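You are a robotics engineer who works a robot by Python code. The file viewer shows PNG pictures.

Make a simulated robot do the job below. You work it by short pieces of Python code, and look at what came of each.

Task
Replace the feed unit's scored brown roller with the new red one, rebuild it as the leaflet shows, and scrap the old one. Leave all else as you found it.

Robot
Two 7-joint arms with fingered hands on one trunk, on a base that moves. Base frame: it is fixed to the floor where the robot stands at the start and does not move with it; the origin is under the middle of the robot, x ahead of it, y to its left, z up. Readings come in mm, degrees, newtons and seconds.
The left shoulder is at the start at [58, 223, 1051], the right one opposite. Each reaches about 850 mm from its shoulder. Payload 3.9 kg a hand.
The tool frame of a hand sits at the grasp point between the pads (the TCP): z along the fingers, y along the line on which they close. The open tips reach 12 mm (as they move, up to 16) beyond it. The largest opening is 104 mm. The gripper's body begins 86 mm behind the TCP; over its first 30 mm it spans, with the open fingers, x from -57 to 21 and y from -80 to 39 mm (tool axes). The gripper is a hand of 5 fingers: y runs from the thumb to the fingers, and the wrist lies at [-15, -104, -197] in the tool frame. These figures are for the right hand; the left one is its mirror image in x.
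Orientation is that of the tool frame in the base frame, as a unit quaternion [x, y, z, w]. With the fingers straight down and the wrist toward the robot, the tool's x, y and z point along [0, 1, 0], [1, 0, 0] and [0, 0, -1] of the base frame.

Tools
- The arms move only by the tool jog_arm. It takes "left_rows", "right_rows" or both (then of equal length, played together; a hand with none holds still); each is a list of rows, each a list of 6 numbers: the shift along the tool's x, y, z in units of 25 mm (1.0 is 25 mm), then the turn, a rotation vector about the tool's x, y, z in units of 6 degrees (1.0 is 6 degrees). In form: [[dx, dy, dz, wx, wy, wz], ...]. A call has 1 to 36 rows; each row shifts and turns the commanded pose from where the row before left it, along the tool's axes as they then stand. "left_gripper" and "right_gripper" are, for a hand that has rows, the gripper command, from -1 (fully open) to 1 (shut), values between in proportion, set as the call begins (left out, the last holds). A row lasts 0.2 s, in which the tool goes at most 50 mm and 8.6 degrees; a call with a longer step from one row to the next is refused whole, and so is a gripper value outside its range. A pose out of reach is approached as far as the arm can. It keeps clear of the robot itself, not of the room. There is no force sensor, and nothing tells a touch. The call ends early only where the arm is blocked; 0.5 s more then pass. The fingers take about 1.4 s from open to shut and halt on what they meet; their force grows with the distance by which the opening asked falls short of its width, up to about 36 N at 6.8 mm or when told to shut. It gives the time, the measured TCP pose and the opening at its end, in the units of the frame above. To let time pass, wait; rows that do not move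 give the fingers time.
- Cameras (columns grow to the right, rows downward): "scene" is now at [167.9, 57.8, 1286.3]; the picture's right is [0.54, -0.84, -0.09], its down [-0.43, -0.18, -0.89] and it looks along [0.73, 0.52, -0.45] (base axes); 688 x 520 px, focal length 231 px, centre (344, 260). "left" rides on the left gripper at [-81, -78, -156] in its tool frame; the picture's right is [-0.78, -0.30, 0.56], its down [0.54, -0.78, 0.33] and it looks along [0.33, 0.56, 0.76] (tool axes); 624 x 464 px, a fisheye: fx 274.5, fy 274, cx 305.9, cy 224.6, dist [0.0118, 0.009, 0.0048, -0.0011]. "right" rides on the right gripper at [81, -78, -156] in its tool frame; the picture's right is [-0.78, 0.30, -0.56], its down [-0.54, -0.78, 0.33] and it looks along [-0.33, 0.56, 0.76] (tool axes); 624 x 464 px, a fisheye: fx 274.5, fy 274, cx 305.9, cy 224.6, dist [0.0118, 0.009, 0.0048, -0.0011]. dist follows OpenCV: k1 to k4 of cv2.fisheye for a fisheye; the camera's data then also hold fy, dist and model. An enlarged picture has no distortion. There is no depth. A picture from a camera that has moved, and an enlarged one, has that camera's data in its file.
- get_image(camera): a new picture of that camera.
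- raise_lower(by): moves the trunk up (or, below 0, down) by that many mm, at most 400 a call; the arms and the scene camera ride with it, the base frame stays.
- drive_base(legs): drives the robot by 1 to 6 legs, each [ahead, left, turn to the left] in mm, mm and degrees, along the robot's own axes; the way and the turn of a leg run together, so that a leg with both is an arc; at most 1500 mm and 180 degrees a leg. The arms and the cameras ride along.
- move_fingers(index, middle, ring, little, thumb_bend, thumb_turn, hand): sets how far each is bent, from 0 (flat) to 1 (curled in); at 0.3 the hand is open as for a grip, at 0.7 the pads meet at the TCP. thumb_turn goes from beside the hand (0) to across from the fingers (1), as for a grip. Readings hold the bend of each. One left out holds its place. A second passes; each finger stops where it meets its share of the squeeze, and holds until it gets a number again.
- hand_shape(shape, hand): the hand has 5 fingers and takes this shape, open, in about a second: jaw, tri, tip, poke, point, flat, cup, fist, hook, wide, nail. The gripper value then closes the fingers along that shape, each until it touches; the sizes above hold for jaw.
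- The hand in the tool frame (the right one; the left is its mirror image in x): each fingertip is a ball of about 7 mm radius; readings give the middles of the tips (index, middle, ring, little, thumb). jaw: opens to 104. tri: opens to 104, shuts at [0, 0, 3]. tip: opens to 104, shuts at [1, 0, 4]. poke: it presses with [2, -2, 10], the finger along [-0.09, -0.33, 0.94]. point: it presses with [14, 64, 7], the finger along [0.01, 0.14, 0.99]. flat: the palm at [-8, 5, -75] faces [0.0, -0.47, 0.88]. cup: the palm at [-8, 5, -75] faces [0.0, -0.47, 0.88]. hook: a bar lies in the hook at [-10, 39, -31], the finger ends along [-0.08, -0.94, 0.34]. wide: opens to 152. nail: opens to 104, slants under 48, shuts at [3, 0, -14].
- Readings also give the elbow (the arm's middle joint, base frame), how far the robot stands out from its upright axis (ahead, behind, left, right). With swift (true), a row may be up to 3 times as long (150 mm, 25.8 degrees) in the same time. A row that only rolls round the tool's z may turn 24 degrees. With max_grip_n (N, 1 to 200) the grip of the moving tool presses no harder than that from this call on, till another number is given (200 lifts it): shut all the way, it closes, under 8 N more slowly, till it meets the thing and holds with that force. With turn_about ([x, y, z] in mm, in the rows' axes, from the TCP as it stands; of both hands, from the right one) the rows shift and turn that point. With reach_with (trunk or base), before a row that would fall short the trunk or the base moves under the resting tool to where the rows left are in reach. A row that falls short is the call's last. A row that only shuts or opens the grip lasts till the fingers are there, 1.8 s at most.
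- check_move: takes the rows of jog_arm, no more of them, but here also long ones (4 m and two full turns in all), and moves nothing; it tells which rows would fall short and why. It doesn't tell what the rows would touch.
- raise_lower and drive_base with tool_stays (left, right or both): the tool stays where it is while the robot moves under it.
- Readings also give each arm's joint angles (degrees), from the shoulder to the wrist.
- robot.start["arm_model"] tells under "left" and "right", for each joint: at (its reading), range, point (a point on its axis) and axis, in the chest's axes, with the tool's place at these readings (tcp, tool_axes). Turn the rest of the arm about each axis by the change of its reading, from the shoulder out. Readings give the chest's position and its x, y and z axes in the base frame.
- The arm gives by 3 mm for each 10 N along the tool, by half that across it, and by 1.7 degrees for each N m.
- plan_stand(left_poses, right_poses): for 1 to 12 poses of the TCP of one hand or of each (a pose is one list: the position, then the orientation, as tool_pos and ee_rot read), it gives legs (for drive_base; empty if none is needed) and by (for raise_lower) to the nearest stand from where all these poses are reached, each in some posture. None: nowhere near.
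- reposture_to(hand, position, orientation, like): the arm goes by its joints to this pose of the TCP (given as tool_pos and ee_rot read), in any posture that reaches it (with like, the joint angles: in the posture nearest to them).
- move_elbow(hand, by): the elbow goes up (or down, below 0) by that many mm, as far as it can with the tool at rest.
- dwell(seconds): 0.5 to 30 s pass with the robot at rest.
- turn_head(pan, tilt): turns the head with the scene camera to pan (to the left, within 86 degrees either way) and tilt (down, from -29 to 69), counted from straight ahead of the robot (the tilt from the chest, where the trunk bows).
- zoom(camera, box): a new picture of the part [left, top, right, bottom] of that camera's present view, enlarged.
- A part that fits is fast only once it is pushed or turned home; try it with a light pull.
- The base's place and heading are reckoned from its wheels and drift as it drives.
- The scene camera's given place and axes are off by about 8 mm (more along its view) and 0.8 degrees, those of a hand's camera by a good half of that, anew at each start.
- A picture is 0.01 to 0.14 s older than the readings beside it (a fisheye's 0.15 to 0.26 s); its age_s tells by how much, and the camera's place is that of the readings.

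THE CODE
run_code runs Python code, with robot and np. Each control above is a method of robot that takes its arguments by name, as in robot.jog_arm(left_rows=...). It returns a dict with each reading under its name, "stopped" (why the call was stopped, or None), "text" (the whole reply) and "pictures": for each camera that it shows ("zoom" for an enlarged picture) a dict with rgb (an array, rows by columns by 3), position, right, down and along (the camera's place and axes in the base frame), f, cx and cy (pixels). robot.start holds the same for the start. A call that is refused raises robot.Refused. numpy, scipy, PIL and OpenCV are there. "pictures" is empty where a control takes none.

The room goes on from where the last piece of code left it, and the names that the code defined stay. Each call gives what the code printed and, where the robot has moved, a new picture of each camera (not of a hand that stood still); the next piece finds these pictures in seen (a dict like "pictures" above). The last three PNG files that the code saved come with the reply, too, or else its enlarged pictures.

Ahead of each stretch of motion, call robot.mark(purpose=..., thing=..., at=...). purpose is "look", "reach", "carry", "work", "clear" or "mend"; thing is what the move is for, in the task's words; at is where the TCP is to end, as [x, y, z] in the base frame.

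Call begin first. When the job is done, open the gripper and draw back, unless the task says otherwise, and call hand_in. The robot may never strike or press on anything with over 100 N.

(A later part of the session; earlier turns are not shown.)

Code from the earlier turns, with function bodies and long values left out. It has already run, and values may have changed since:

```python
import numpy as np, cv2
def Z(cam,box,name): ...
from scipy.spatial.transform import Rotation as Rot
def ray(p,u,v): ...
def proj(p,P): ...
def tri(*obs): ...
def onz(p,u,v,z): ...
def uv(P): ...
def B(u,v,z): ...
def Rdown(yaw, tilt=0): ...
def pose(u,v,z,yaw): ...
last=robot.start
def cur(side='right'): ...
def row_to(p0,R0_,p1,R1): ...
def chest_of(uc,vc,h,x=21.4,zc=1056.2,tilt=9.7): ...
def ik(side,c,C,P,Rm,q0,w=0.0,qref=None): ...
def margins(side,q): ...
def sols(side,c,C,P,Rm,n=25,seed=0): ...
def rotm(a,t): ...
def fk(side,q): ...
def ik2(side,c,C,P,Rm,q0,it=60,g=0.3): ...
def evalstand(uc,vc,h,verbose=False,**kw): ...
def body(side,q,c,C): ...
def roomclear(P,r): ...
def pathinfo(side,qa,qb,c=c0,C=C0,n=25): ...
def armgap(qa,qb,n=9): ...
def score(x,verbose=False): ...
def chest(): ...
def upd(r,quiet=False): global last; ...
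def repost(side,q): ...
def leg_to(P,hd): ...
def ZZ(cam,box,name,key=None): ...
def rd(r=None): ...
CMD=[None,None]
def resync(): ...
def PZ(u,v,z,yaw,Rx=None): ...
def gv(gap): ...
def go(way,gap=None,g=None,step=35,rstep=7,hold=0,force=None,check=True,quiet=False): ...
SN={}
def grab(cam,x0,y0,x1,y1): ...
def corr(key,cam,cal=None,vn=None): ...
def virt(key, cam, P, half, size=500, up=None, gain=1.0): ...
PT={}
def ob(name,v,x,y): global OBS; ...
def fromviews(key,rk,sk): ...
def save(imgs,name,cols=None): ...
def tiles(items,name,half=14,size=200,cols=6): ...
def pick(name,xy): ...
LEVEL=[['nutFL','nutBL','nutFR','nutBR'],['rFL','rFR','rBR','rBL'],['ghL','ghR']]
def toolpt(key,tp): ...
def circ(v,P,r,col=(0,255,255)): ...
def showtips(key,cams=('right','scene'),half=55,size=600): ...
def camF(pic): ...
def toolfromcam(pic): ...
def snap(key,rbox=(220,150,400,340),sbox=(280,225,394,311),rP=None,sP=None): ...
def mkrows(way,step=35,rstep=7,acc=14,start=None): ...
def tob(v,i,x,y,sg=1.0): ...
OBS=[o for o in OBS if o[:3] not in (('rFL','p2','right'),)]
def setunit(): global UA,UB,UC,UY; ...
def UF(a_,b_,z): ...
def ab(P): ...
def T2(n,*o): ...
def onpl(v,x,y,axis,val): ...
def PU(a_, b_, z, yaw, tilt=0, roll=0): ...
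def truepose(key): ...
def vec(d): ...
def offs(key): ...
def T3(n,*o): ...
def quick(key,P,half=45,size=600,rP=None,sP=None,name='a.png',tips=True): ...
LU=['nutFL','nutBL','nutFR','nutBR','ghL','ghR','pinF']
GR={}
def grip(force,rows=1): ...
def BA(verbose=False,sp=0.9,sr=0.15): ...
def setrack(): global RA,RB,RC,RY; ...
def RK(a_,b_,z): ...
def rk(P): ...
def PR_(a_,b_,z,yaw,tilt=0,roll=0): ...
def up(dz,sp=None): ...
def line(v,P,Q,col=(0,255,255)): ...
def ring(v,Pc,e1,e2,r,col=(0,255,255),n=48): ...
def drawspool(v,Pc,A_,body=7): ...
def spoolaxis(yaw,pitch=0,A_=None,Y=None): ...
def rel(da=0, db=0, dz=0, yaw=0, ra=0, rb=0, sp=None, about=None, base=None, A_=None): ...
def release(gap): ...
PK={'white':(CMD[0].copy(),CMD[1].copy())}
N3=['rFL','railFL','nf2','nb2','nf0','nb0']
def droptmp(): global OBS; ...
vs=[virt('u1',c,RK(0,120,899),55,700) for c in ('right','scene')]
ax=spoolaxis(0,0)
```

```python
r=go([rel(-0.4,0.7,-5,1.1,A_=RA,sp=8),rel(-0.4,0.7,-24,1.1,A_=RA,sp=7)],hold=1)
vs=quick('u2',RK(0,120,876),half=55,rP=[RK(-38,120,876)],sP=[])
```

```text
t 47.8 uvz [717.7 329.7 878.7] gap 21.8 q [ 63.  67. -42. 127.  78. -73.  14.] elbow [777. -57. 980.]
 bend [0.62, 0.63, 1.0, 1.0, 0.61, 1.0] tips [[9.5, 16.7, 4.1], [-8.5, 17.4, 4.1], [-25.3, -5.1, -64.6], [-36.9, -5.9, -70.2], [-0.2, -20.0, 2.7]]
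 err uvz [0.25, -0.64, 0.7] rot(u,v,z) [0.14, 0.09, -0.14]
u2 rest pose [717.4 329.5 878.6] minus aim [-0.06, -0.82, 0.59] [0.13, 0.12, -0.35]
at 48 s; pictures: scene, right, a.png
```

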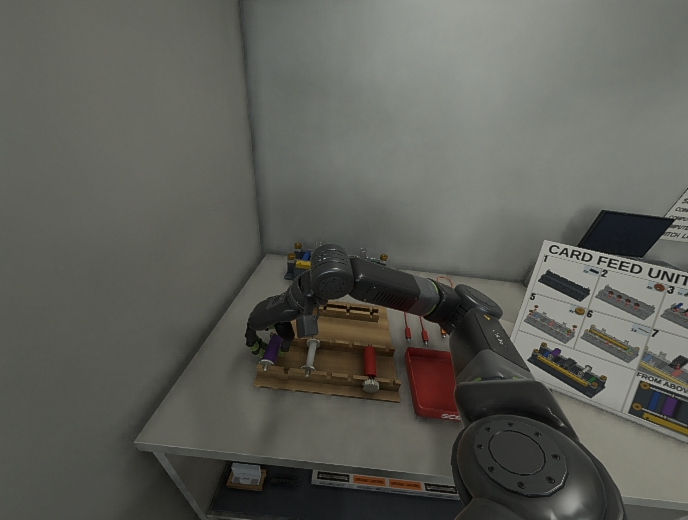

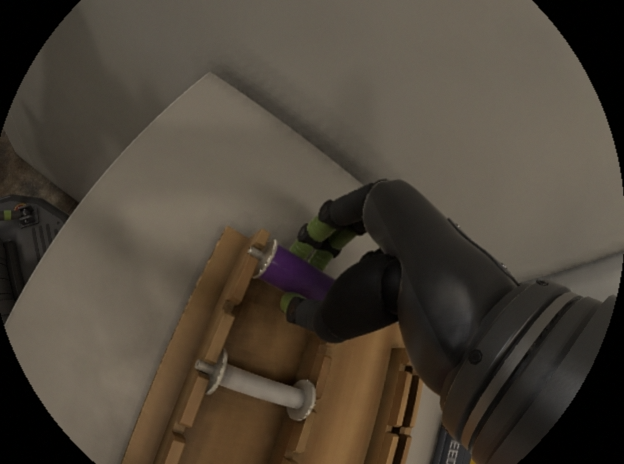

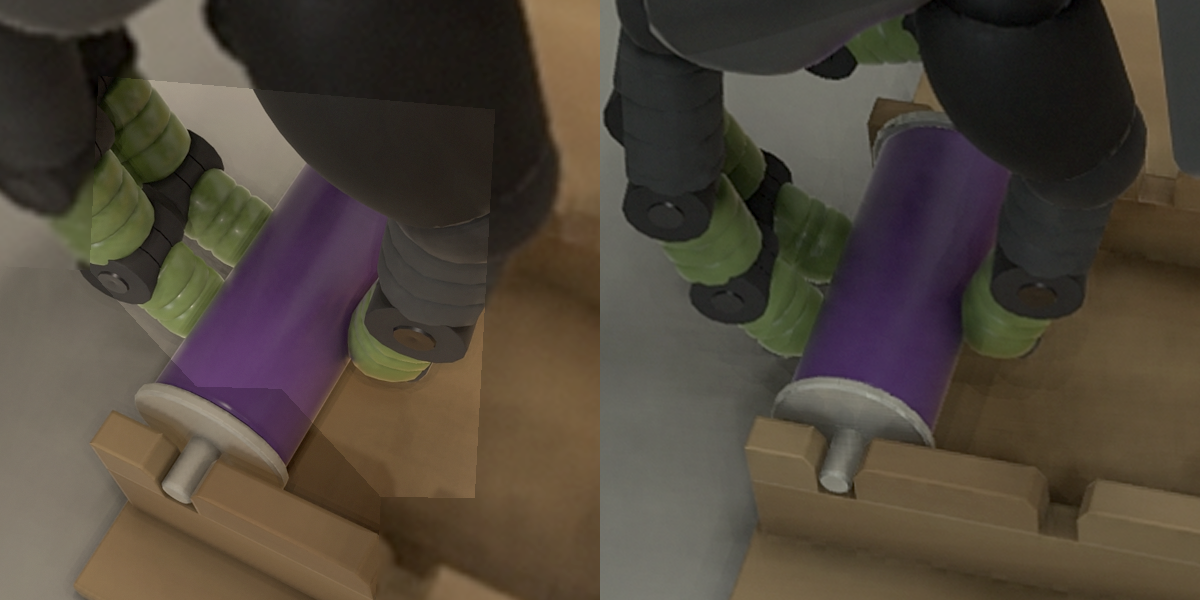

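```python
PK['purple']=(CMD[0].copy(),CMD[1].copy())
robot.mark(purpose='clear',thing='purple spool',at=list(CMD[0]+[0,0,40]))
release(44)
robot.mark(purpose='reach',thing='finned head',at=list(UF(0,0,936)))
r=go([up(26,20),up(58),PZ(900,280,980,88),PU(-1,-0.2,980,88.5),PU(-1,-0.2,936.3,88.5)+(16,)],hold=2)
vs=quick('h0',UF(0,0,930),half=60,rP=[UF(-38,0,924),UF(-38,-75,940),UF(-38,75,940)]+[PT[n] for n in LU])
tiles([(n,'h0','right') for n in LU],'b.png',cols=7,size=180)
vw=[virt(k,c,B(1150,490,880),110,450) for k,c in (('p2','right'),('p1','right'),('p1','scene'))];save(vw,'c.png')
```

```text
t 49.5 uvz [717.5 329.8 878.5] gap 43.9 q [ 63.  67. -42. 127.  78. -73.  14.] elbow [777. -57. 980.]
 bend [0.53, 0.53, 0.95, 0.97, 0.53, 1.0] tips [[8.6, 29.1, 3.5], [-8.6, 28.4, 3.9], [-24.3, -7.6, -56.5], [-36.6, -8.4, -61.8], [0.1, -30.1, 3.5]]
t 54.3 uvz [1053.2  217.7  936.5] gap 43.9 q [ 86.  58. -36.  46.  84. -92. -53.] elbow [ 799.    4. 1025.]
 bend [0.53, 0.53, 0.95, 0.96, 0.53, 1.0] tips [[8.6, 29.1, 3.5], [-8.6, 28.4, 3.9], [-24.3, -7.6, -56.5], [-36.6, -8.4, -61.8], [0.1, -30.1, 3.5]]
 err uvz [-0.68, 0.93, 0.2] rot(u,v,z) [-0.22, 0.05, 0.08]
h0 rest pose [1053.3  218.8  937.2] minus aim [-0.54, 1.99, 0.88] [-0.19, 0.06, -0.02]
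at 54 s; pictures: scene, right, a.png, b.png, c.png
```

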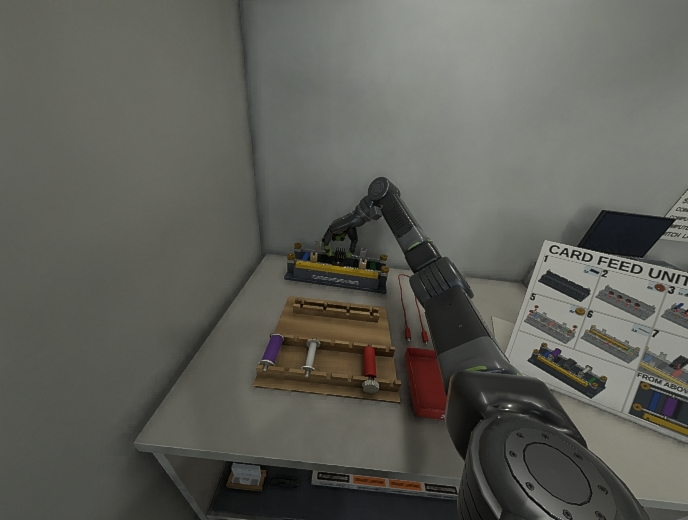

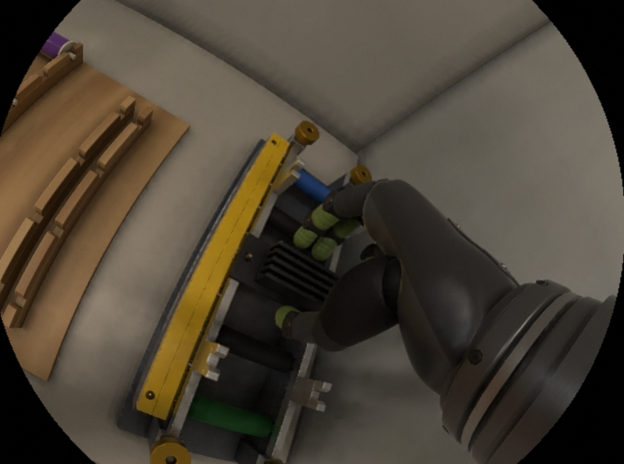

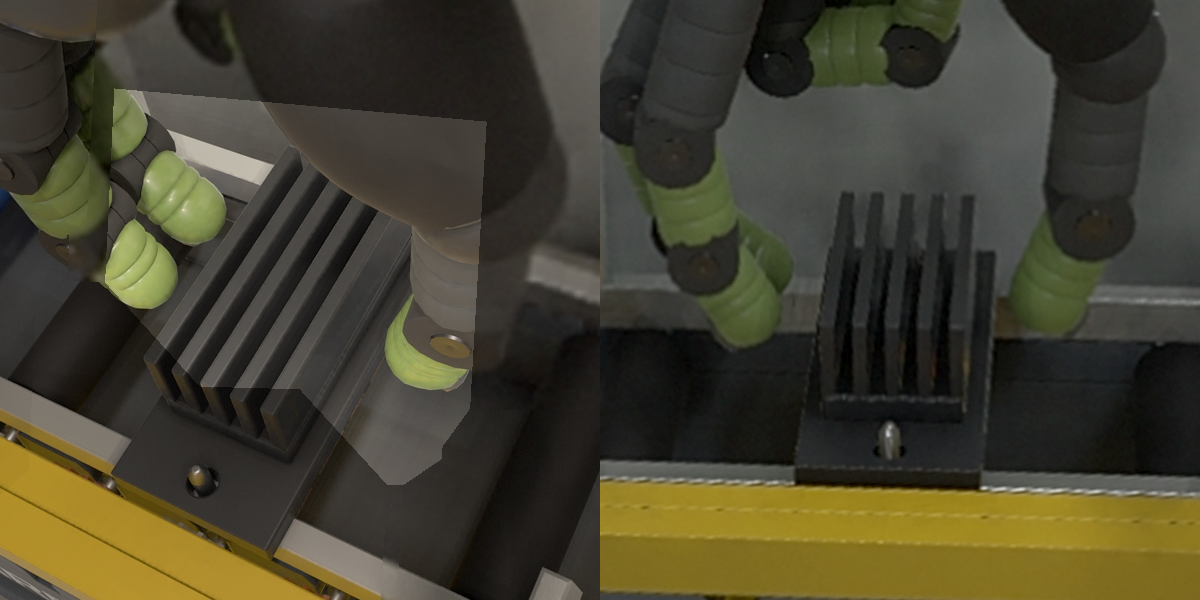

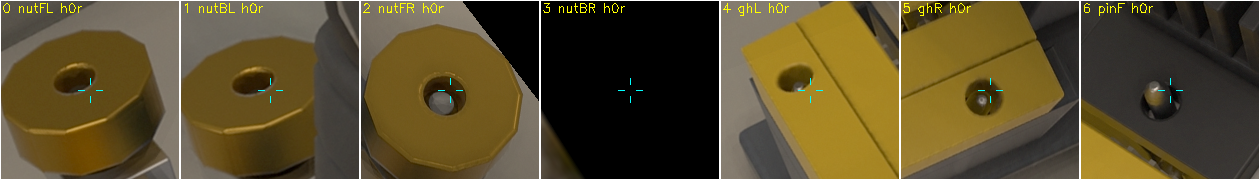

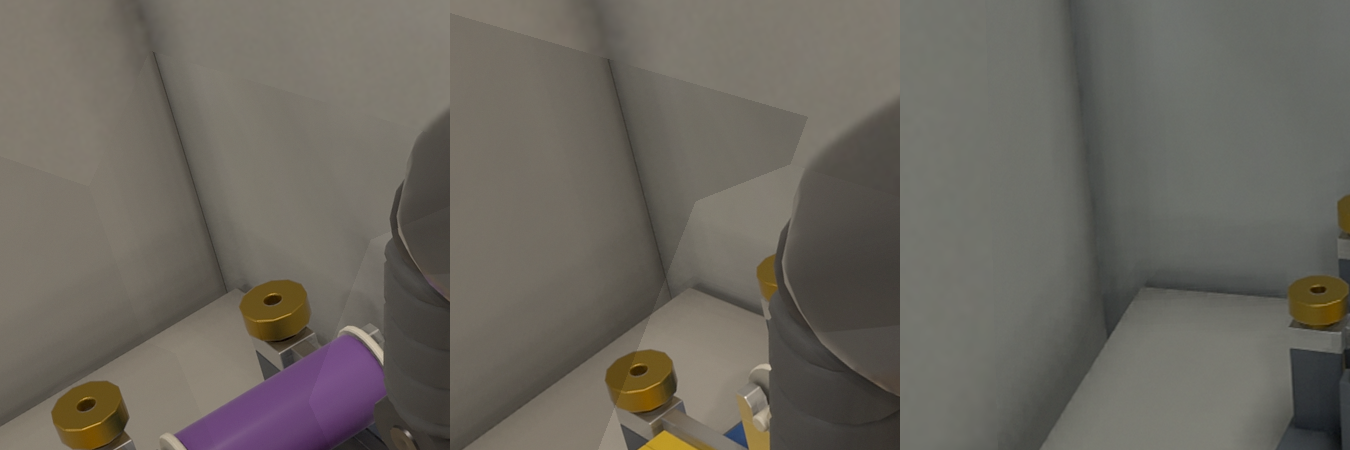

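```python
X,e=tri((vw[0],236,288),(vw[1],692-450,287),(vw[2],1146-900,287));print('bench back-left corner',uv(X),ab(X),e)
A_=[];b_=[]
for v,(x,y) in zip(vw,[(190,172),(638-450,178),(1090-900,180)]):
    o,d=ray(v,x,y);n=np.array([-d[1],d[0]]);n/=np.linalg.norm(n);A_.append(n);b_.append(n@o[:2])
W=np.r_[np.linalg.lstsq(np.array(A_),np.array(b_),rcond=None)[0],0];print('wall corner',uv(W),np.array(A_)@W[:2]-b_)
print('bench back edge',[uv(onz(SN['p1']['scene']['full'],x,y,851)) for x,y in [(266,253),(420,270),(500,279)]])
print('tray',[uv(onz(SN['p1']['scene']['full'],x,y,878)) for x,y in [(406,347),(472,353),(414,409)]])
pick('b.png',[(75,78),(254,79),(443,92),(795,78),(984,96),(1154,85)])
BA();setrack();offs('h0')
```

```text
bench back-left corner [1141.8  479.2  851.2] [ 73.9 266.2 851.2] [0.7 0.8 0.5]
wall corner [1146.3  504.3    0. ] [ 0.3 -0.4  0.1]
bench back edge [array([1130. ,  469.2,  851. ]), array([1150.2,  -93.1,  851. ]), array([1160. , -400.3,  851. ])]
tray [array([766.8,  37.8, 878. ]), array([ 772.5, -111.9,  878. ]), array([637.8,  48.1, 878. ])]
cost 41.7 right [1.51, 2.29, -3.52, 0.31, -0.15, -0.01] scene [-3.25, -1.44, -6.56, 0.02, -0.45, 0.7] worst [('railFL', 'w2', 'r', 0.49), ('railFL', 'p1', 'r', 0.43), ('nf0', 'w2', 's', 0.35)]
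unit centre [1054.8  217.6    0. ] yaw -2.74
rack (between rails) [717.2 208.4   0. ] -0.2
h0 true [ -0.8  -0.1 935.6] true-aim [0.05, 0.65, -0.66] rot [-0.23, 0.02, -0.14]
at 54 s; pictures: none, as the robot has not moved
```

```python
print('double rail',[uv(onz(SN['p1']['scene']['full'],x,y,856)) for x,y in [(294,311),(378,321)]])
grip(14);GR['head']=(CMD[0].copy(),CMD[1].copy())
robot.mark(purpose='carry',thing='finned head',at=list(RK(96,95,879)))
r=go([up(16,6)],hold=2)
vs=quick('h1',UF(0,0,935),half=65,rP=[UF(-38,0,924),UF(-38,-75,940),UF(-38,75,940)]+[PT[n] for n in LU])
```

```text
double rail [array([856.1, 304.6, 856. ]), array([857.7,  88.1, 856. ])]
t 55.7 uvz [1053.4  217.3  936.4] gap 23.2 q [ 86.  58. -36.  46.  84. -92. -53.] elbow [ 799.    4. 1025.]
 bend [0.61, 0.61, 0.96, 0.97, 0.6, 1.0] tips [[8.6, 18.3, 4.1], [-9.4, 18.1, 3.8], [-24.3, -7.6, -56.5], [-36.6, -8.5, -63.7], [0.0, -21.3, 3.1]]
t 57.0 uvz [1054.4  216.3  951.8] gap 22.3 q [ 89.  57. -37.  44.  83. -94. -53.] elbow [ 801.   11. 1033.]
 bend [0.62, 0.61, 1.0, 1.0, 0.61, 1.0] tips [[8.6, 18.3, 4.1], [-8.4, 17.9, 3.8], [-24.3, -4.8, -64.4], [-36.2, -5.8, -70.6], [1.2, -19.9, 3.1]]
 err uvz [0.55, -0.54, -0.5] rot(u,v,z) [-0.22, 0.05, 0.08]
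h1 rest pose [1054.7  216.9  950.6] minus aim [0.79, 0.08, -1.66] [-0.29, 0.07, -0.13]
at 57 s; pictures: scene, right, a.png
```

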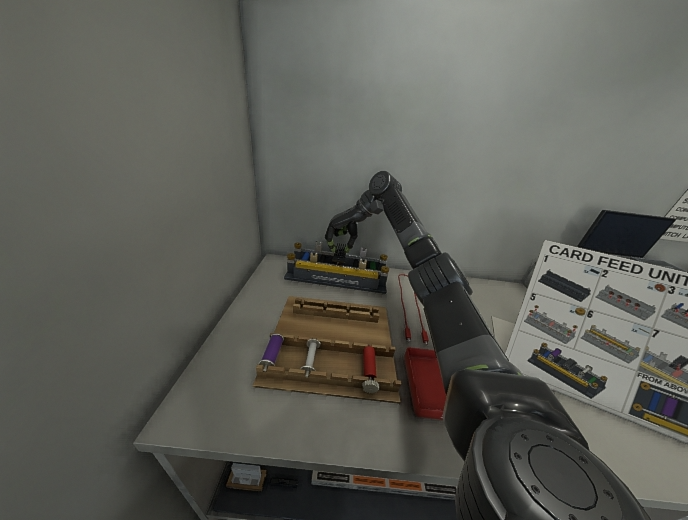

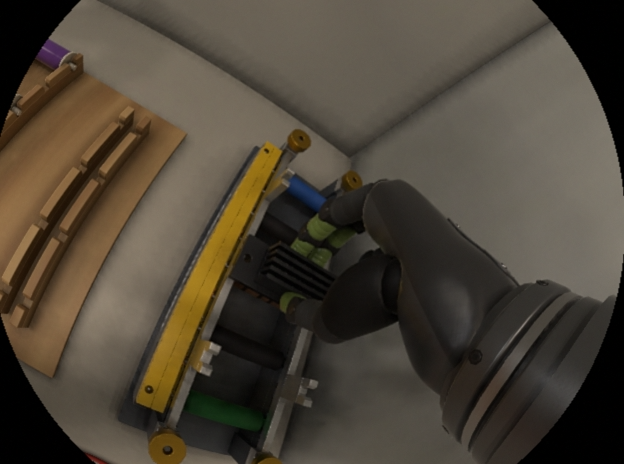

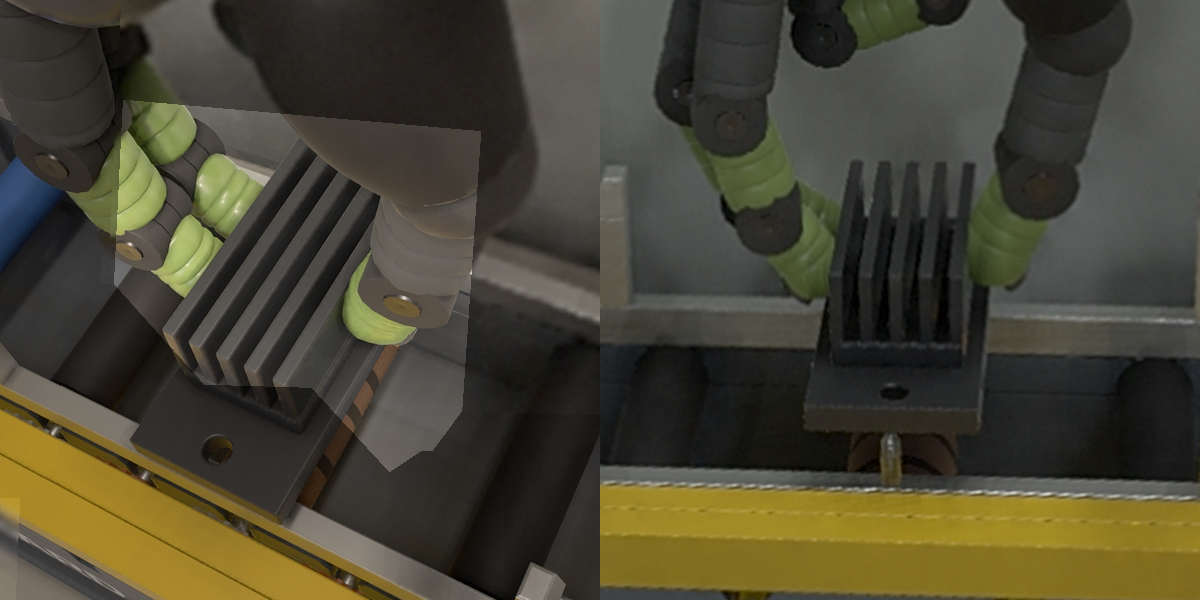

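```python
va=virt('p1','right',B(860,290,870),70,600);vb=virt('p1','scene',B(860,290,870),70,600);save([va,vb],'a.png')
tiles([(n,'h1','right') for n in LU],'b.png',cols=7,size=180)
```

```text
at 57 s; pictures: a.png, b.png
```

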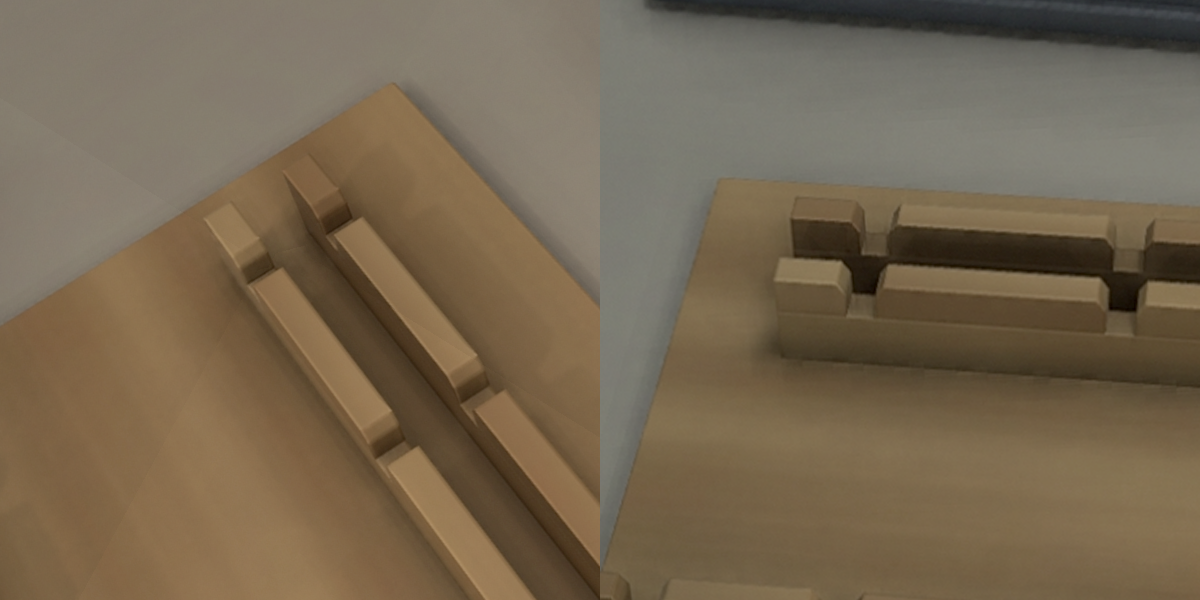

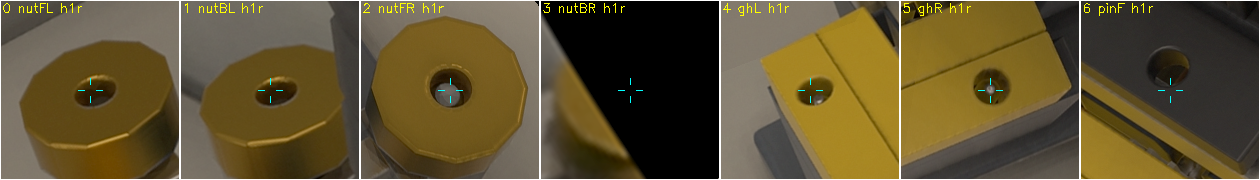

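```python
X,e=tri((va,204,219),(vb,175,279));print(rk(X),e);X,e=tri((va,308,155),(vb,196,198));print(rk(X),e)
pick('b.png',[(95,91),(276,91),(448,85),(814,91),(992,86)])
ob('_h',vs[0],218,449);ob('_h',vs[1],294,391);ob('_c1',vs[0],131,440);ob('_c1',vs[1],204,404);ob('_c2',vs[0],281,515);ob('_c2',vs[1],378,411)
for n in ('_h','_c1','_c2'):PT[n]=UF(-40,0,930)
BA();setrack();offs('h1');print([ab(PT[n]) for n in ('_h','_c1','_c2')]);droptmp()
```

```text
[134.5 109.4 881.3] [0.2 0.2]
[163.8 109.6 880.8] [0.2 0.2]
cost 44.4 right [1.58, 2.3, -3.6, 0.31, -0.15, 0.01] scene [-3.27, -1.52, -6.67, 0.01, -0.44, 0.71] worst [('railFL', 'w2', 'r', 0.49), ('railFL', 'p1', 'r', 0.43), ('nf0', 'w2', 's', 0.35)]
unit centre [1055.   217.5    0. ] yaw -2.74
rack (between rails) [717.2 208.3   0. ] -0.21
h1 true [ -0.8  -0.3 950.8] true-aim [0.29, 0.43, -1.46] rot [-0.27, 0.01, -0.15]
[array([-37.9,  -1. , 934.1]), array([-44.1,  16.8, 933.8]), array([-44. , -19. , 933.2])]
at 57 s; pictures: none, as the robot has not moved
```

```python
def pred(w,q0=None):
    c,C=chest();q,e=ik2('right',c,C,w[0],w[1],last['right_joint angles'] if q0 is None else q0);print('pred q',q.round(),'elbow',uv(C@fk('right',q)[2][3]+c).round(),round(e,1));return q
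pred(PR_(87.5,85,878,30))
r=go([up(25),PZ(930,260,968,60),PR_(87.5,85,925,30),PR_(87.5,85,886,30)+(20,),PR_(87.5,85,878.2,30)+(5,)],hold=1)
vs=quick('h2',RK(87.5,85,868),half=70)
```

```text
pred q [ 78.  70. -61. 128.  54. -91.  72.] elbow [ 783.  -62. 1013.] 0.0
t 60.5 uvz [804.6 292.4 878.8] gap 22.4 q [ 67.  68. -47. 128.  53. -95.  68.] elbow [781. -57. 990.]
 bend [0.62, 0.62, 1.0, 1.0, 0.61, 1.0] tips [[8.6, 18.3, 4.1], [-8.4, 17.9, 3.8], [-24.3, -4.8, -64.4], [-36.9, -4.9, -71.9], [1.2, -19.9, 3.1]]
 err uvz [-0.35, -0.57, 0.6] rot(u,v,z) [-0.1, 0.24, 0.1]
h2 rest pose [805.6 292.6 880. ] minus aim [0.65, -0.4, 1.81] [0.1, 0.18, 0.03]
at 60 s; pictures: scene, right, a.png
```

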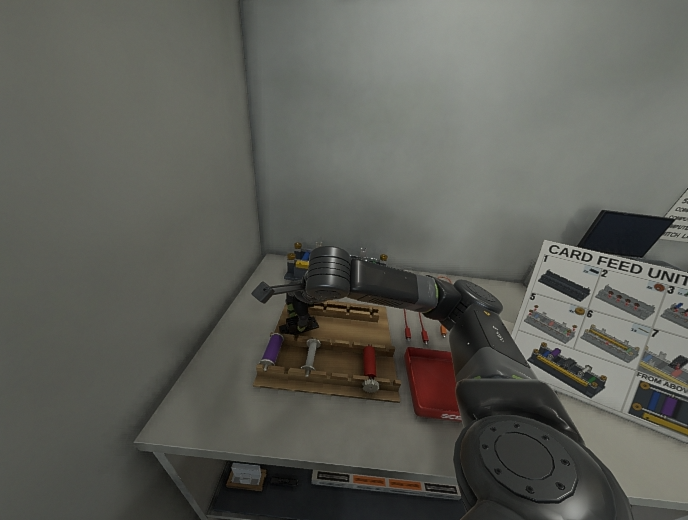

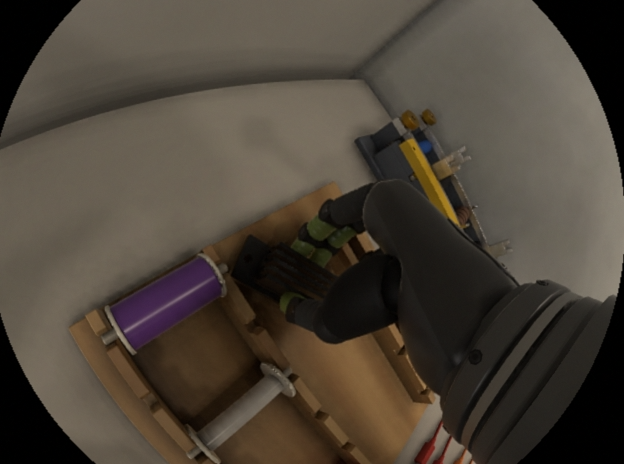

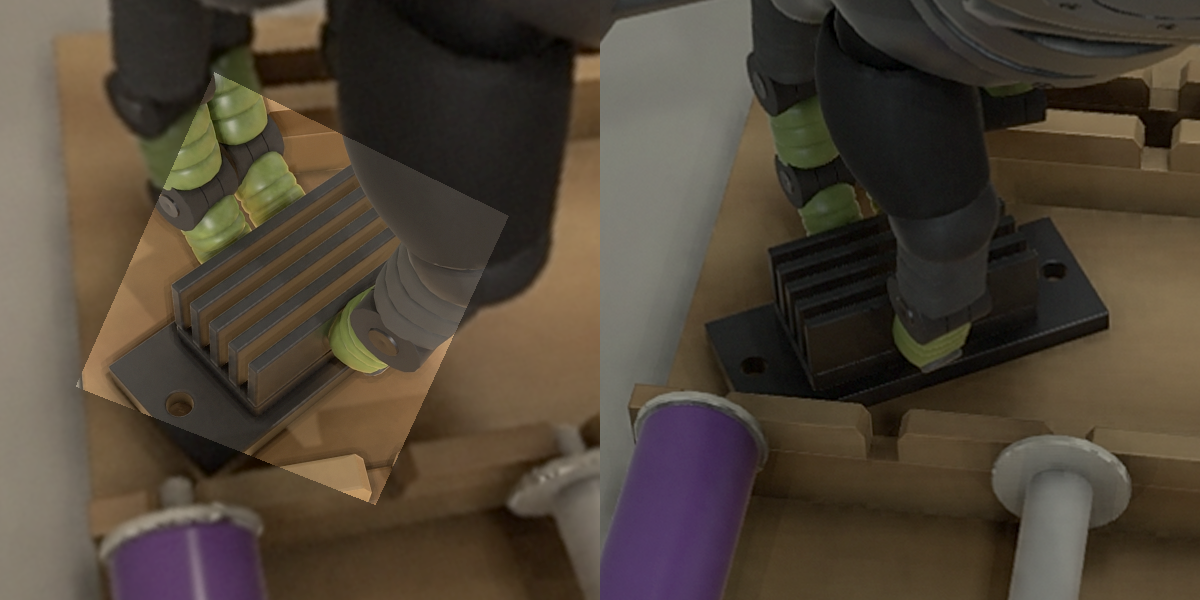

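```python
PK['head']=(CMD[0].copy(),CMD[1].copy())
def PB(u,v,z,yaw,tilt=0,roll=0):return (B(u,v,z),Rdown(yaw)@Rot.from_euler('xy',[tilt,roll],degrees=True).as_matrix())
q=pred(PU(-57.8,0,917,0,-21))
for u_,v_ in ((955,215),(955,280),(955,340)):q=pred(PB(u_,v_,866,-2.7,-21))
for w in (PB(770,385,862,90),PB(770,435,862,90),PU(38,144,922,70,0,25),PU(38,144,922,70,0,-25)):q=pred(w);print(uv(w[1][:,2]))
vC=virt('p2','scene',UF(0,0,905),185,(1400,700));vD=virt('p1','right',UF(-70,0,865),190,(1000,700));save([vC],'a.png');save([vD],'b.png')
```

```text
pred q [ 70.  73. -53. 110.  27. -93.  79.] elbow [ 775.  -80. 1007.] 0.0
pred q [ 62.  74. -55. 119.  23. -94.  89.] elbow [767. -94. 997.] 0.0
pred q [ 69.  62. -59. 111.  19. -99.  86.] elbow [785. -28. 974.] 0.0
pred q [  73.   51.  -61.  102.   16. -101.   85.] elbow [789.  34. 963.] 0.0
pred q [ 72.  60. -54. 110.  78. -69.   5.] elbow [789. -12. 980.] 0.0
[ 0.  0. -1.]
pred q [ 77.  51. -58. 103.  75. -70.   6.] elbow [793.  39. 977.] 0.0
[ 0.  0. -1.]
pred q [ 97.  39. -39.  18.  81. -86. -35.] elbow [ 794.  112. 1056.] 63.9
[-0.4  0.2 -0.9]
pred q [ 88.  45. -51.  53.  55. -66. -25.] elbow [ 797.   79. 1017.] 0.0
[ 0.4 -0.2 -0.9]
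at 60 s; pictures: a.png, b.png
```

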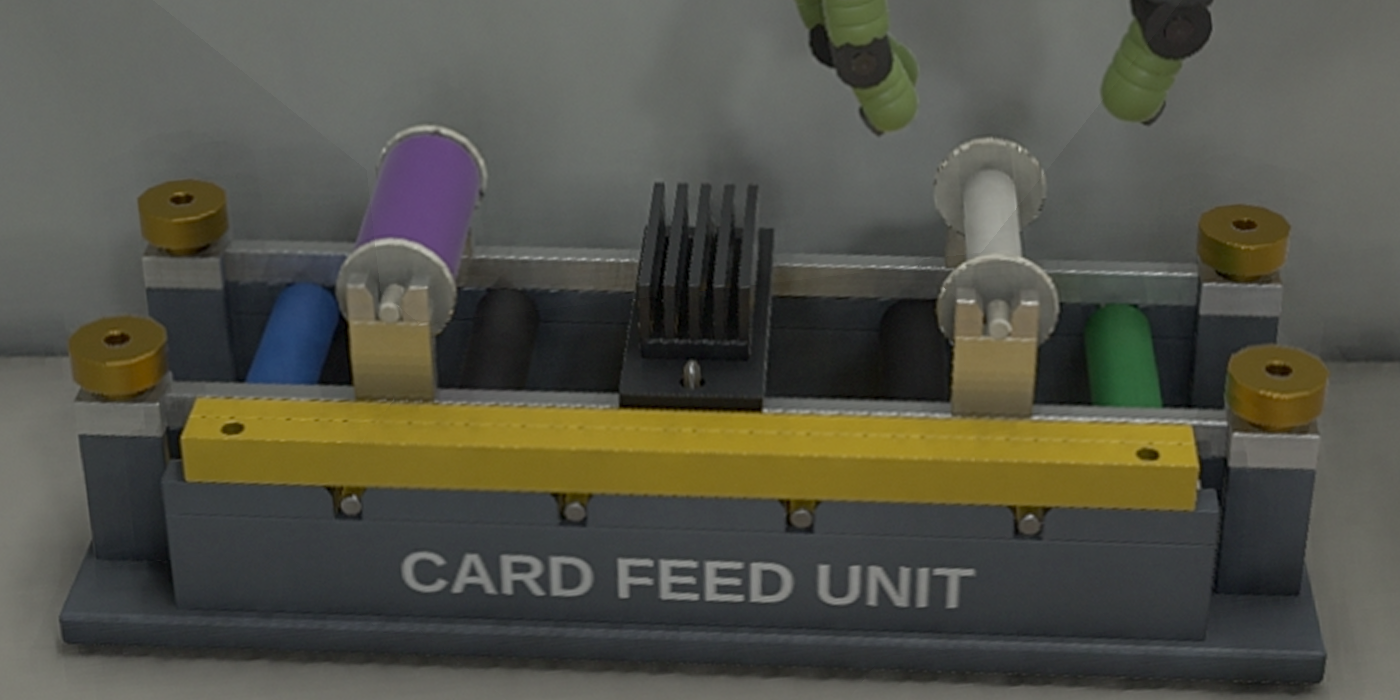

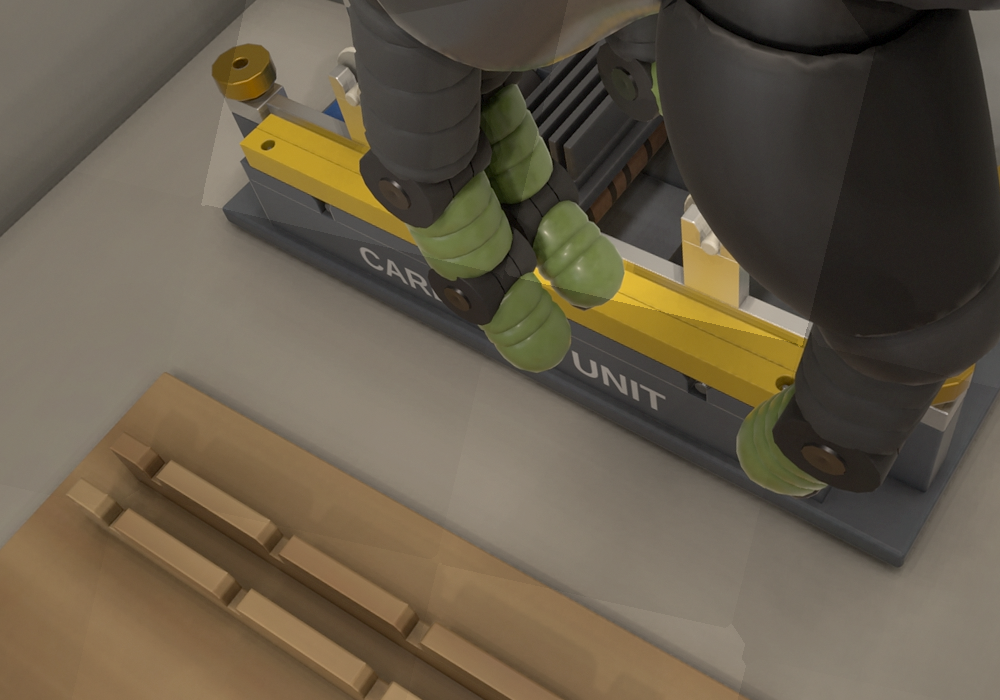

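```python
T2('base FL',(vC,62,620),(vD,224,208));T2('base FR',(vC,1325,657),(vD,902,558))
robot.mark(purpose='clear',thing='finned head',at=list(CMD[0]+[0,0,40]))
release(41)
robot.mark(purpose='reach',thing='yellow guard',at=list(UF(-57.8,0,917)))
r=go([up(25,20),up(55),PU(-58,0,955,0,-21),PU(-58,0,940,0,-21)+(15,)],hold=2)
LG=['nutFL','nutBL','nutFR','nutBR','ghL','ghR','pinF']
vs=quick('g0',UF(-50,0,922),half=50,rP=[PT[n] for n in LG],sP=[PT[n] for n in LG])
tiles([(n,'g0',c) for c in ('right','scene') for n in LG],'b.png',cols=7,size=180)
```

```text
base FL [-68.  159.  860.9] [0.4 0.4]
base FR [ -69.2 -159.2  862.3] [0.1 0.1]
t 62.8 uvz [805.4 292.5 877.4] gap 40.5 q [ 67.  68. -47. 128.  53. -95.  68.] elbow [783. -58. 989.]
 bend [0.54, 0.54, 0.95, 0.96, 0.54, 1.0] tips [[9.8, 28.1, 4.1], [-7.8, 27.3, 4.4], [-25.0, -6.6, -55.7], [-35.6, -8.3, -62.0], [0.1, -28.5, 3.0]]
t 65.7 uvz [996.6 218.6 940.4] gap 40.6 q [ 70.  72. -48. 110.  28. -96.  75.] elbow [ 779.  -74. 1005.]
 bend [0.54, 0.54, 0.95, 0.96, 0.54, 1.0] tips [[9.8, 28.1, 4.1], [-7.8, 28.3, 4.4], [-25.0, -6.6, -55.7], [-35.6, -8.3, -62.0], [0.1, -28.5, 3.0]]
 err uvz [-0.45, -1.64, 0.4] rot(u,v,z) [-0.08, -0.07, -0.02]
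g0 rest pose [997.6 219.  940.5] minus aim [0.55, -1.23, 0.47] [0.05, -0.13, -0.2]
at 66 s; pictures: scene, right, a.png, b.png
```

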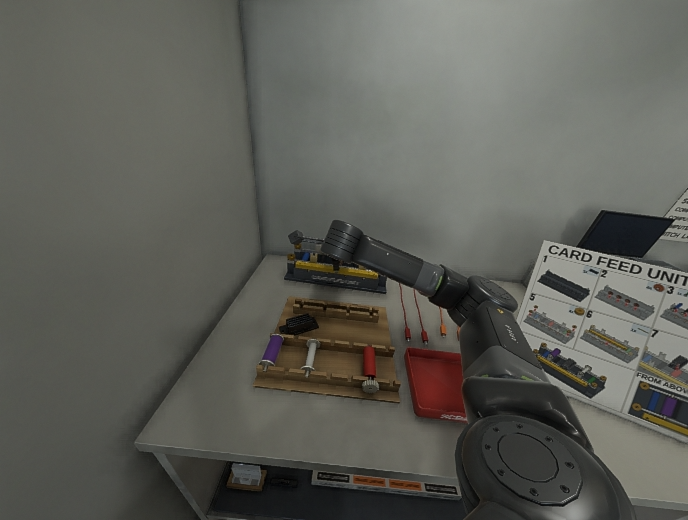

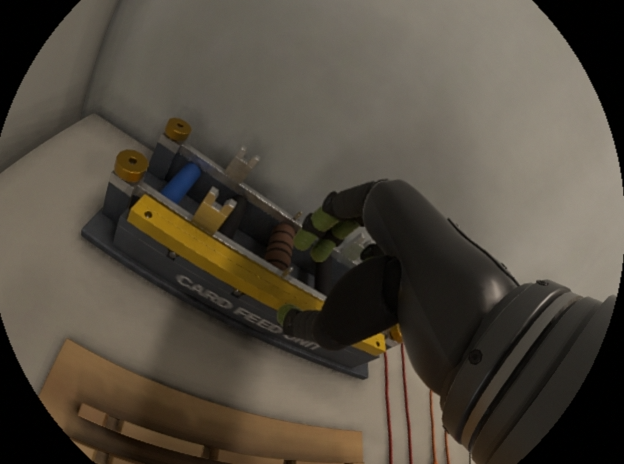

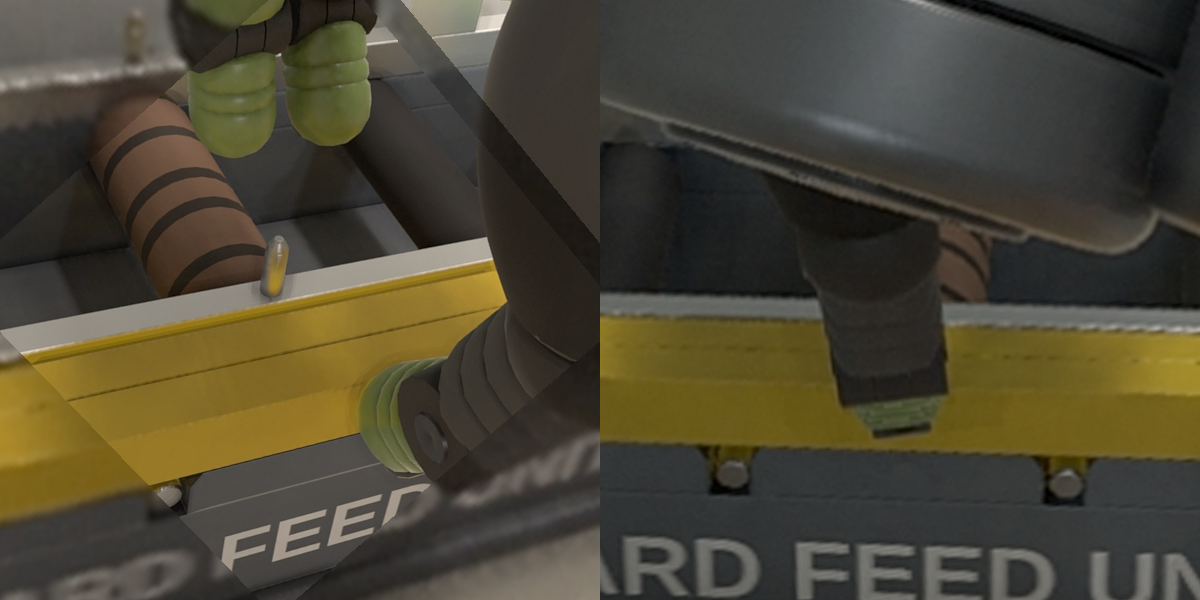

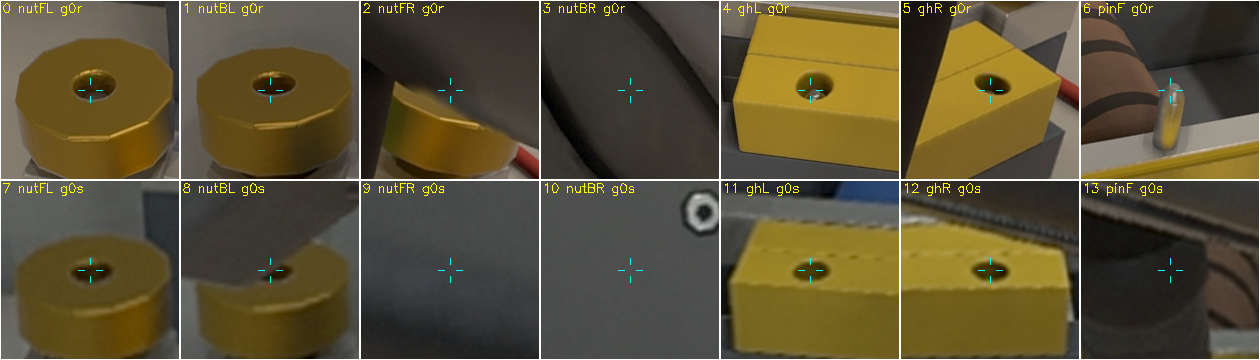

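```python
pick('b.png',[(94,86),(274,85),(815,85),(993,84),(1176,86),(91,270),(812,271),(991,271)])
BA();setrack();offs('g0')
PT.update(id0=UF(-65.5,83.4,896.5),id1=UF(-65.5,27.8,896.5),id2=UF(-65.5,-27.8,896.5),id3=UF(-65.5,-83.4,896.5),wL=UF(-65.5,129.5,902.6),wR=UF(-65.5,-129.5,902.6),
  tF=UF(-65.5,18,883),tT=UF(-65.5,-71,883),pinB=UF(38,0,924.5))
NF=['id0','id1','id2','id3','wL','wR','tF','tT','pinB']
snap('g0',rbox=(70,110,400,380),sbox=None,sP=[PT[n] for n in LG+NF])
tiles([(n,k,c) for k,c in (('g0','right'),('g0','scene'),('p2','scene'),('p1','right'),('p0','right')) for n in NF],'b.png',cols=9,size=150,half=9)
```

```text
cost 45.6 right [1.9, 2.03, -3.75, 0.29, -0.18, 0.0] scene [-2.92, -1.61, -7.05, 0.02, -0.45, 0.7] worst [('railFL', 'w2', 'r', 0.49), ('railFL', 'p1', 'r', 0.43), ('nf0', 'w2', 's', 0.35)]
unit centre [1054.7  217.2    0. ] yaw -2.75
rack (between rails) [717.  208.1   0. ] -0.21
g0 true [-57.3  -0.7 939.9] true-aim [0.5, -0.9, -0.11] rot [0.02, -0.14, -0.21]
g0 rest pose [997.6 219.  940.5] minus aim [0.55, -1.23, 0.47] [0.05, -0.13, -0.2]
at 66 s; pictures: b.png
```

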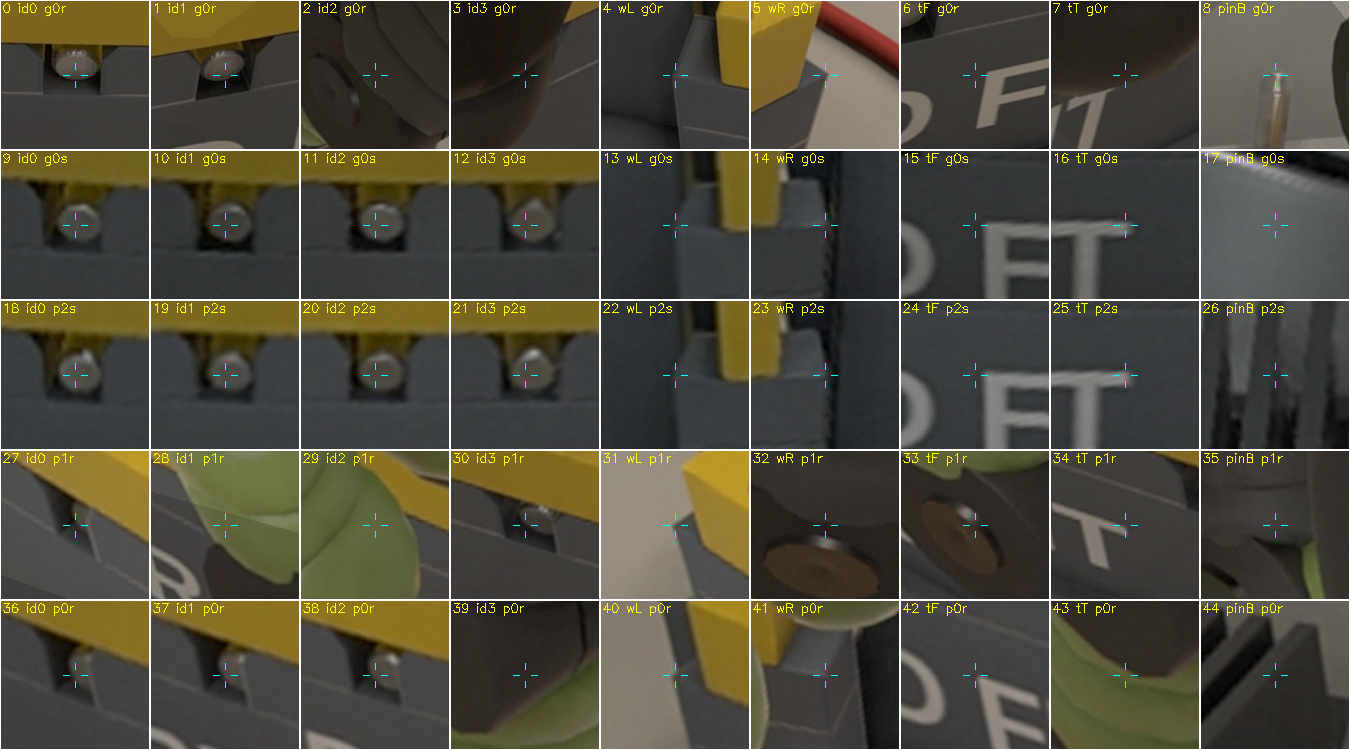

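```python
pick('b.png',[(77,67),(224,67),(674,79),(825,76),(989,73),(1276,73),(79,222),(229,222),(382,222),(533,221),(678,229),(825,223),(985,222),(1133,222),(80,372),(231,372),(382,372),(533,370),(678,380),(824,374),(985,373),(1131,372),(674,526),(1129,526),(535,519),(980,677),(672,676)])
LEVEL+=[['id0','id1','id2','id3'],['pinF','pinB'],['wL','wR']]
BA();setrack();offs('g0');print({n:ab(PT[n]).round(1).tolist() for n in NF+['pinF','ghL','nutFL']})
r=go([PU(-58.3,0.4,926,0.2,-21)+(8,),PU(-58.3,0.4,917.4,0.2,-21)+(4,)],gap=27,hold=2)
vs=quick('g1',UF(-52,0,915),half=40,size=650)
```

```text
cost 48.8 right [1.93, 2.02, -3.71, 0.28, -0.19, 0.01] scene [-2.77, -1.52, -7.03, 0.02, -0.47, 0.72] worst [('railFL', 'w2', 'r', 0.49), ('railFL', 'p1', 'r', 0.44), ('wL', 'p2', 's', 0.37)]
unit centre [1054.7  217.3    0. ] yaw -2.75
rack (between rails) [717.  208.1   0. ] -0.21
g0 true [-57.2  -0.7 939.9] true-aim [0.53, -0.9, -0.14] rot [0.01, -0.15, -0.21]
{'id0': [-64.0, 83.2, 896.1], 'id1': [-64.0, 27.4, 896.1], 'id2': [-64.3, -28.5, 896.1], 'id3': [-64.1, -84.2, 896.1], 'wL': [-66.0, 129.3, 902.6], 'wR': [-65.5, -129.4, 902.6], 'tF': [-66.2, 16.6, 883.9], 'tT': [-65.8, -71.7, 883.6], 'pinB': [37.3, 0.2, 925.2], 'pinF': [-38.1, -0.3, 925.2], 'ghL': [-61.1, 111.6, 915.7], 'nutFL': [-37.9, 144.7, 926.8]}
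t 67.1 uvz [996.1 218.9 915.1] gap 28.0 q [ 66.  72. -49. 111.  26. -94.  78.] elbow [ 777.  -79. 1001.]
 bend [0.59, 0.59, 0.95, 0.96, 0.58, 1.0] tips [[8.9, 20.9, 4.4], [-8.2, 21.2, 4.6], [-25.0, -6.6, -55.7], [-35.6, -8.3, -62.0], [0.9, -22.2, 2.7]]
 err uvz [-0.43, -1.55, -2.3] rot(u,v,z) [-0.08, -0.07, -0.21]
g1 rest pose [996.7 219.5 916.3] minus aim [0.19, -1.0, -1.07] [0.08, -0.09, -0.4]
at 67 s; pictures: scene, right, a.png
```

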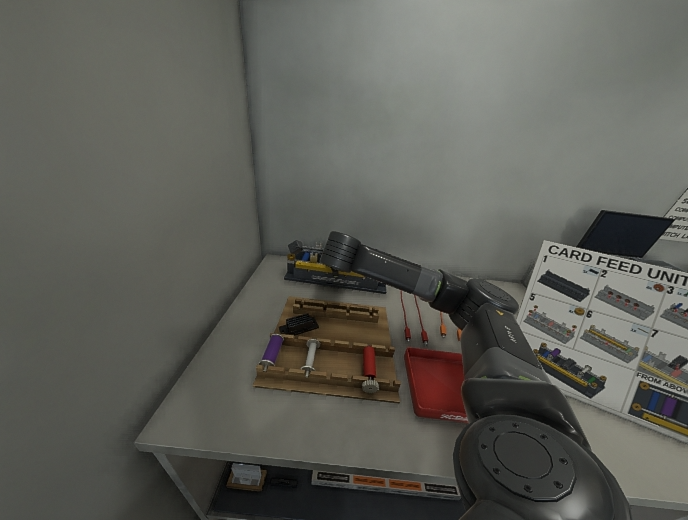

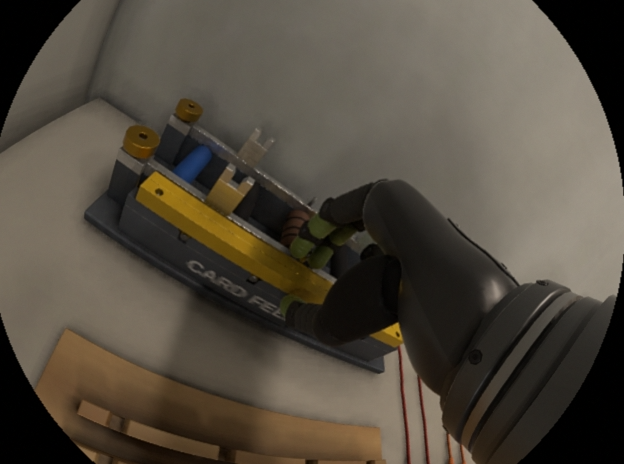

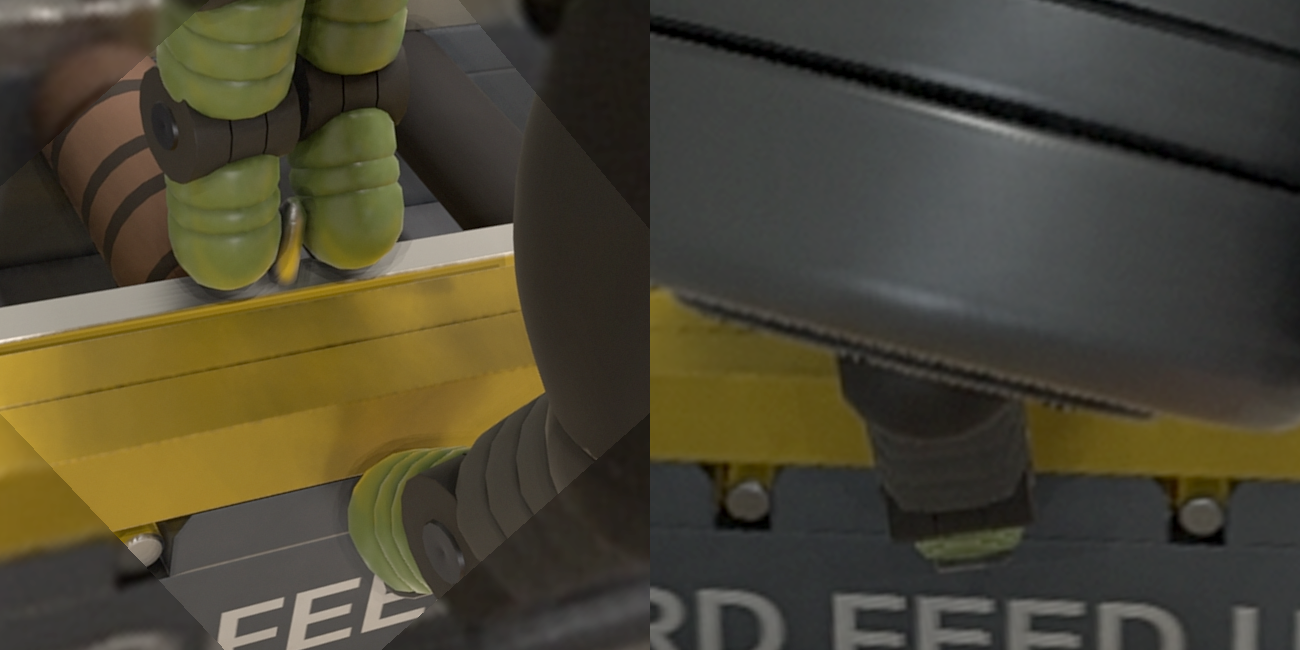

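```python
grip(12);GR['guard']=(CMD[0].copy(),CMD[1].copy())
vs=quick('g2',UF(-52,0,915),half=40,size=650,rP=[PT[n] for n in LG+NF])
L3=['nutFL','nutBL','id0','id1','wL','wR','tF','ghL','ghR']
tiles([(n,'g2','right') for n in L3],'b.png',cols=9,size=150,half=9)
```

```text
t 68.3 uvz [995.8 219.4 918.9] gap 12.8 q [ 67.  72. -49. 111.  26. -94.  78.] elbow [ 773.  -77. 1003.]
 bend [0.66, 0.65, 0.97, 0.97, 0.64, 1.0] tips [[9.2, 10.7, 3.6], [-9.3, 12.9, 4.0], [-25.0, -6.9, -58.1], [-36.1, -8.8, -63.7], [-0.2, -13.4, 2.7]]
g2 rest pose [996.1 219.4 917.2] minus aim [-0.41, -1.08, -0.15] [0.13, -0.22, -0.47]
at 68 s; pictures: scene, right, a.png, b.png
```

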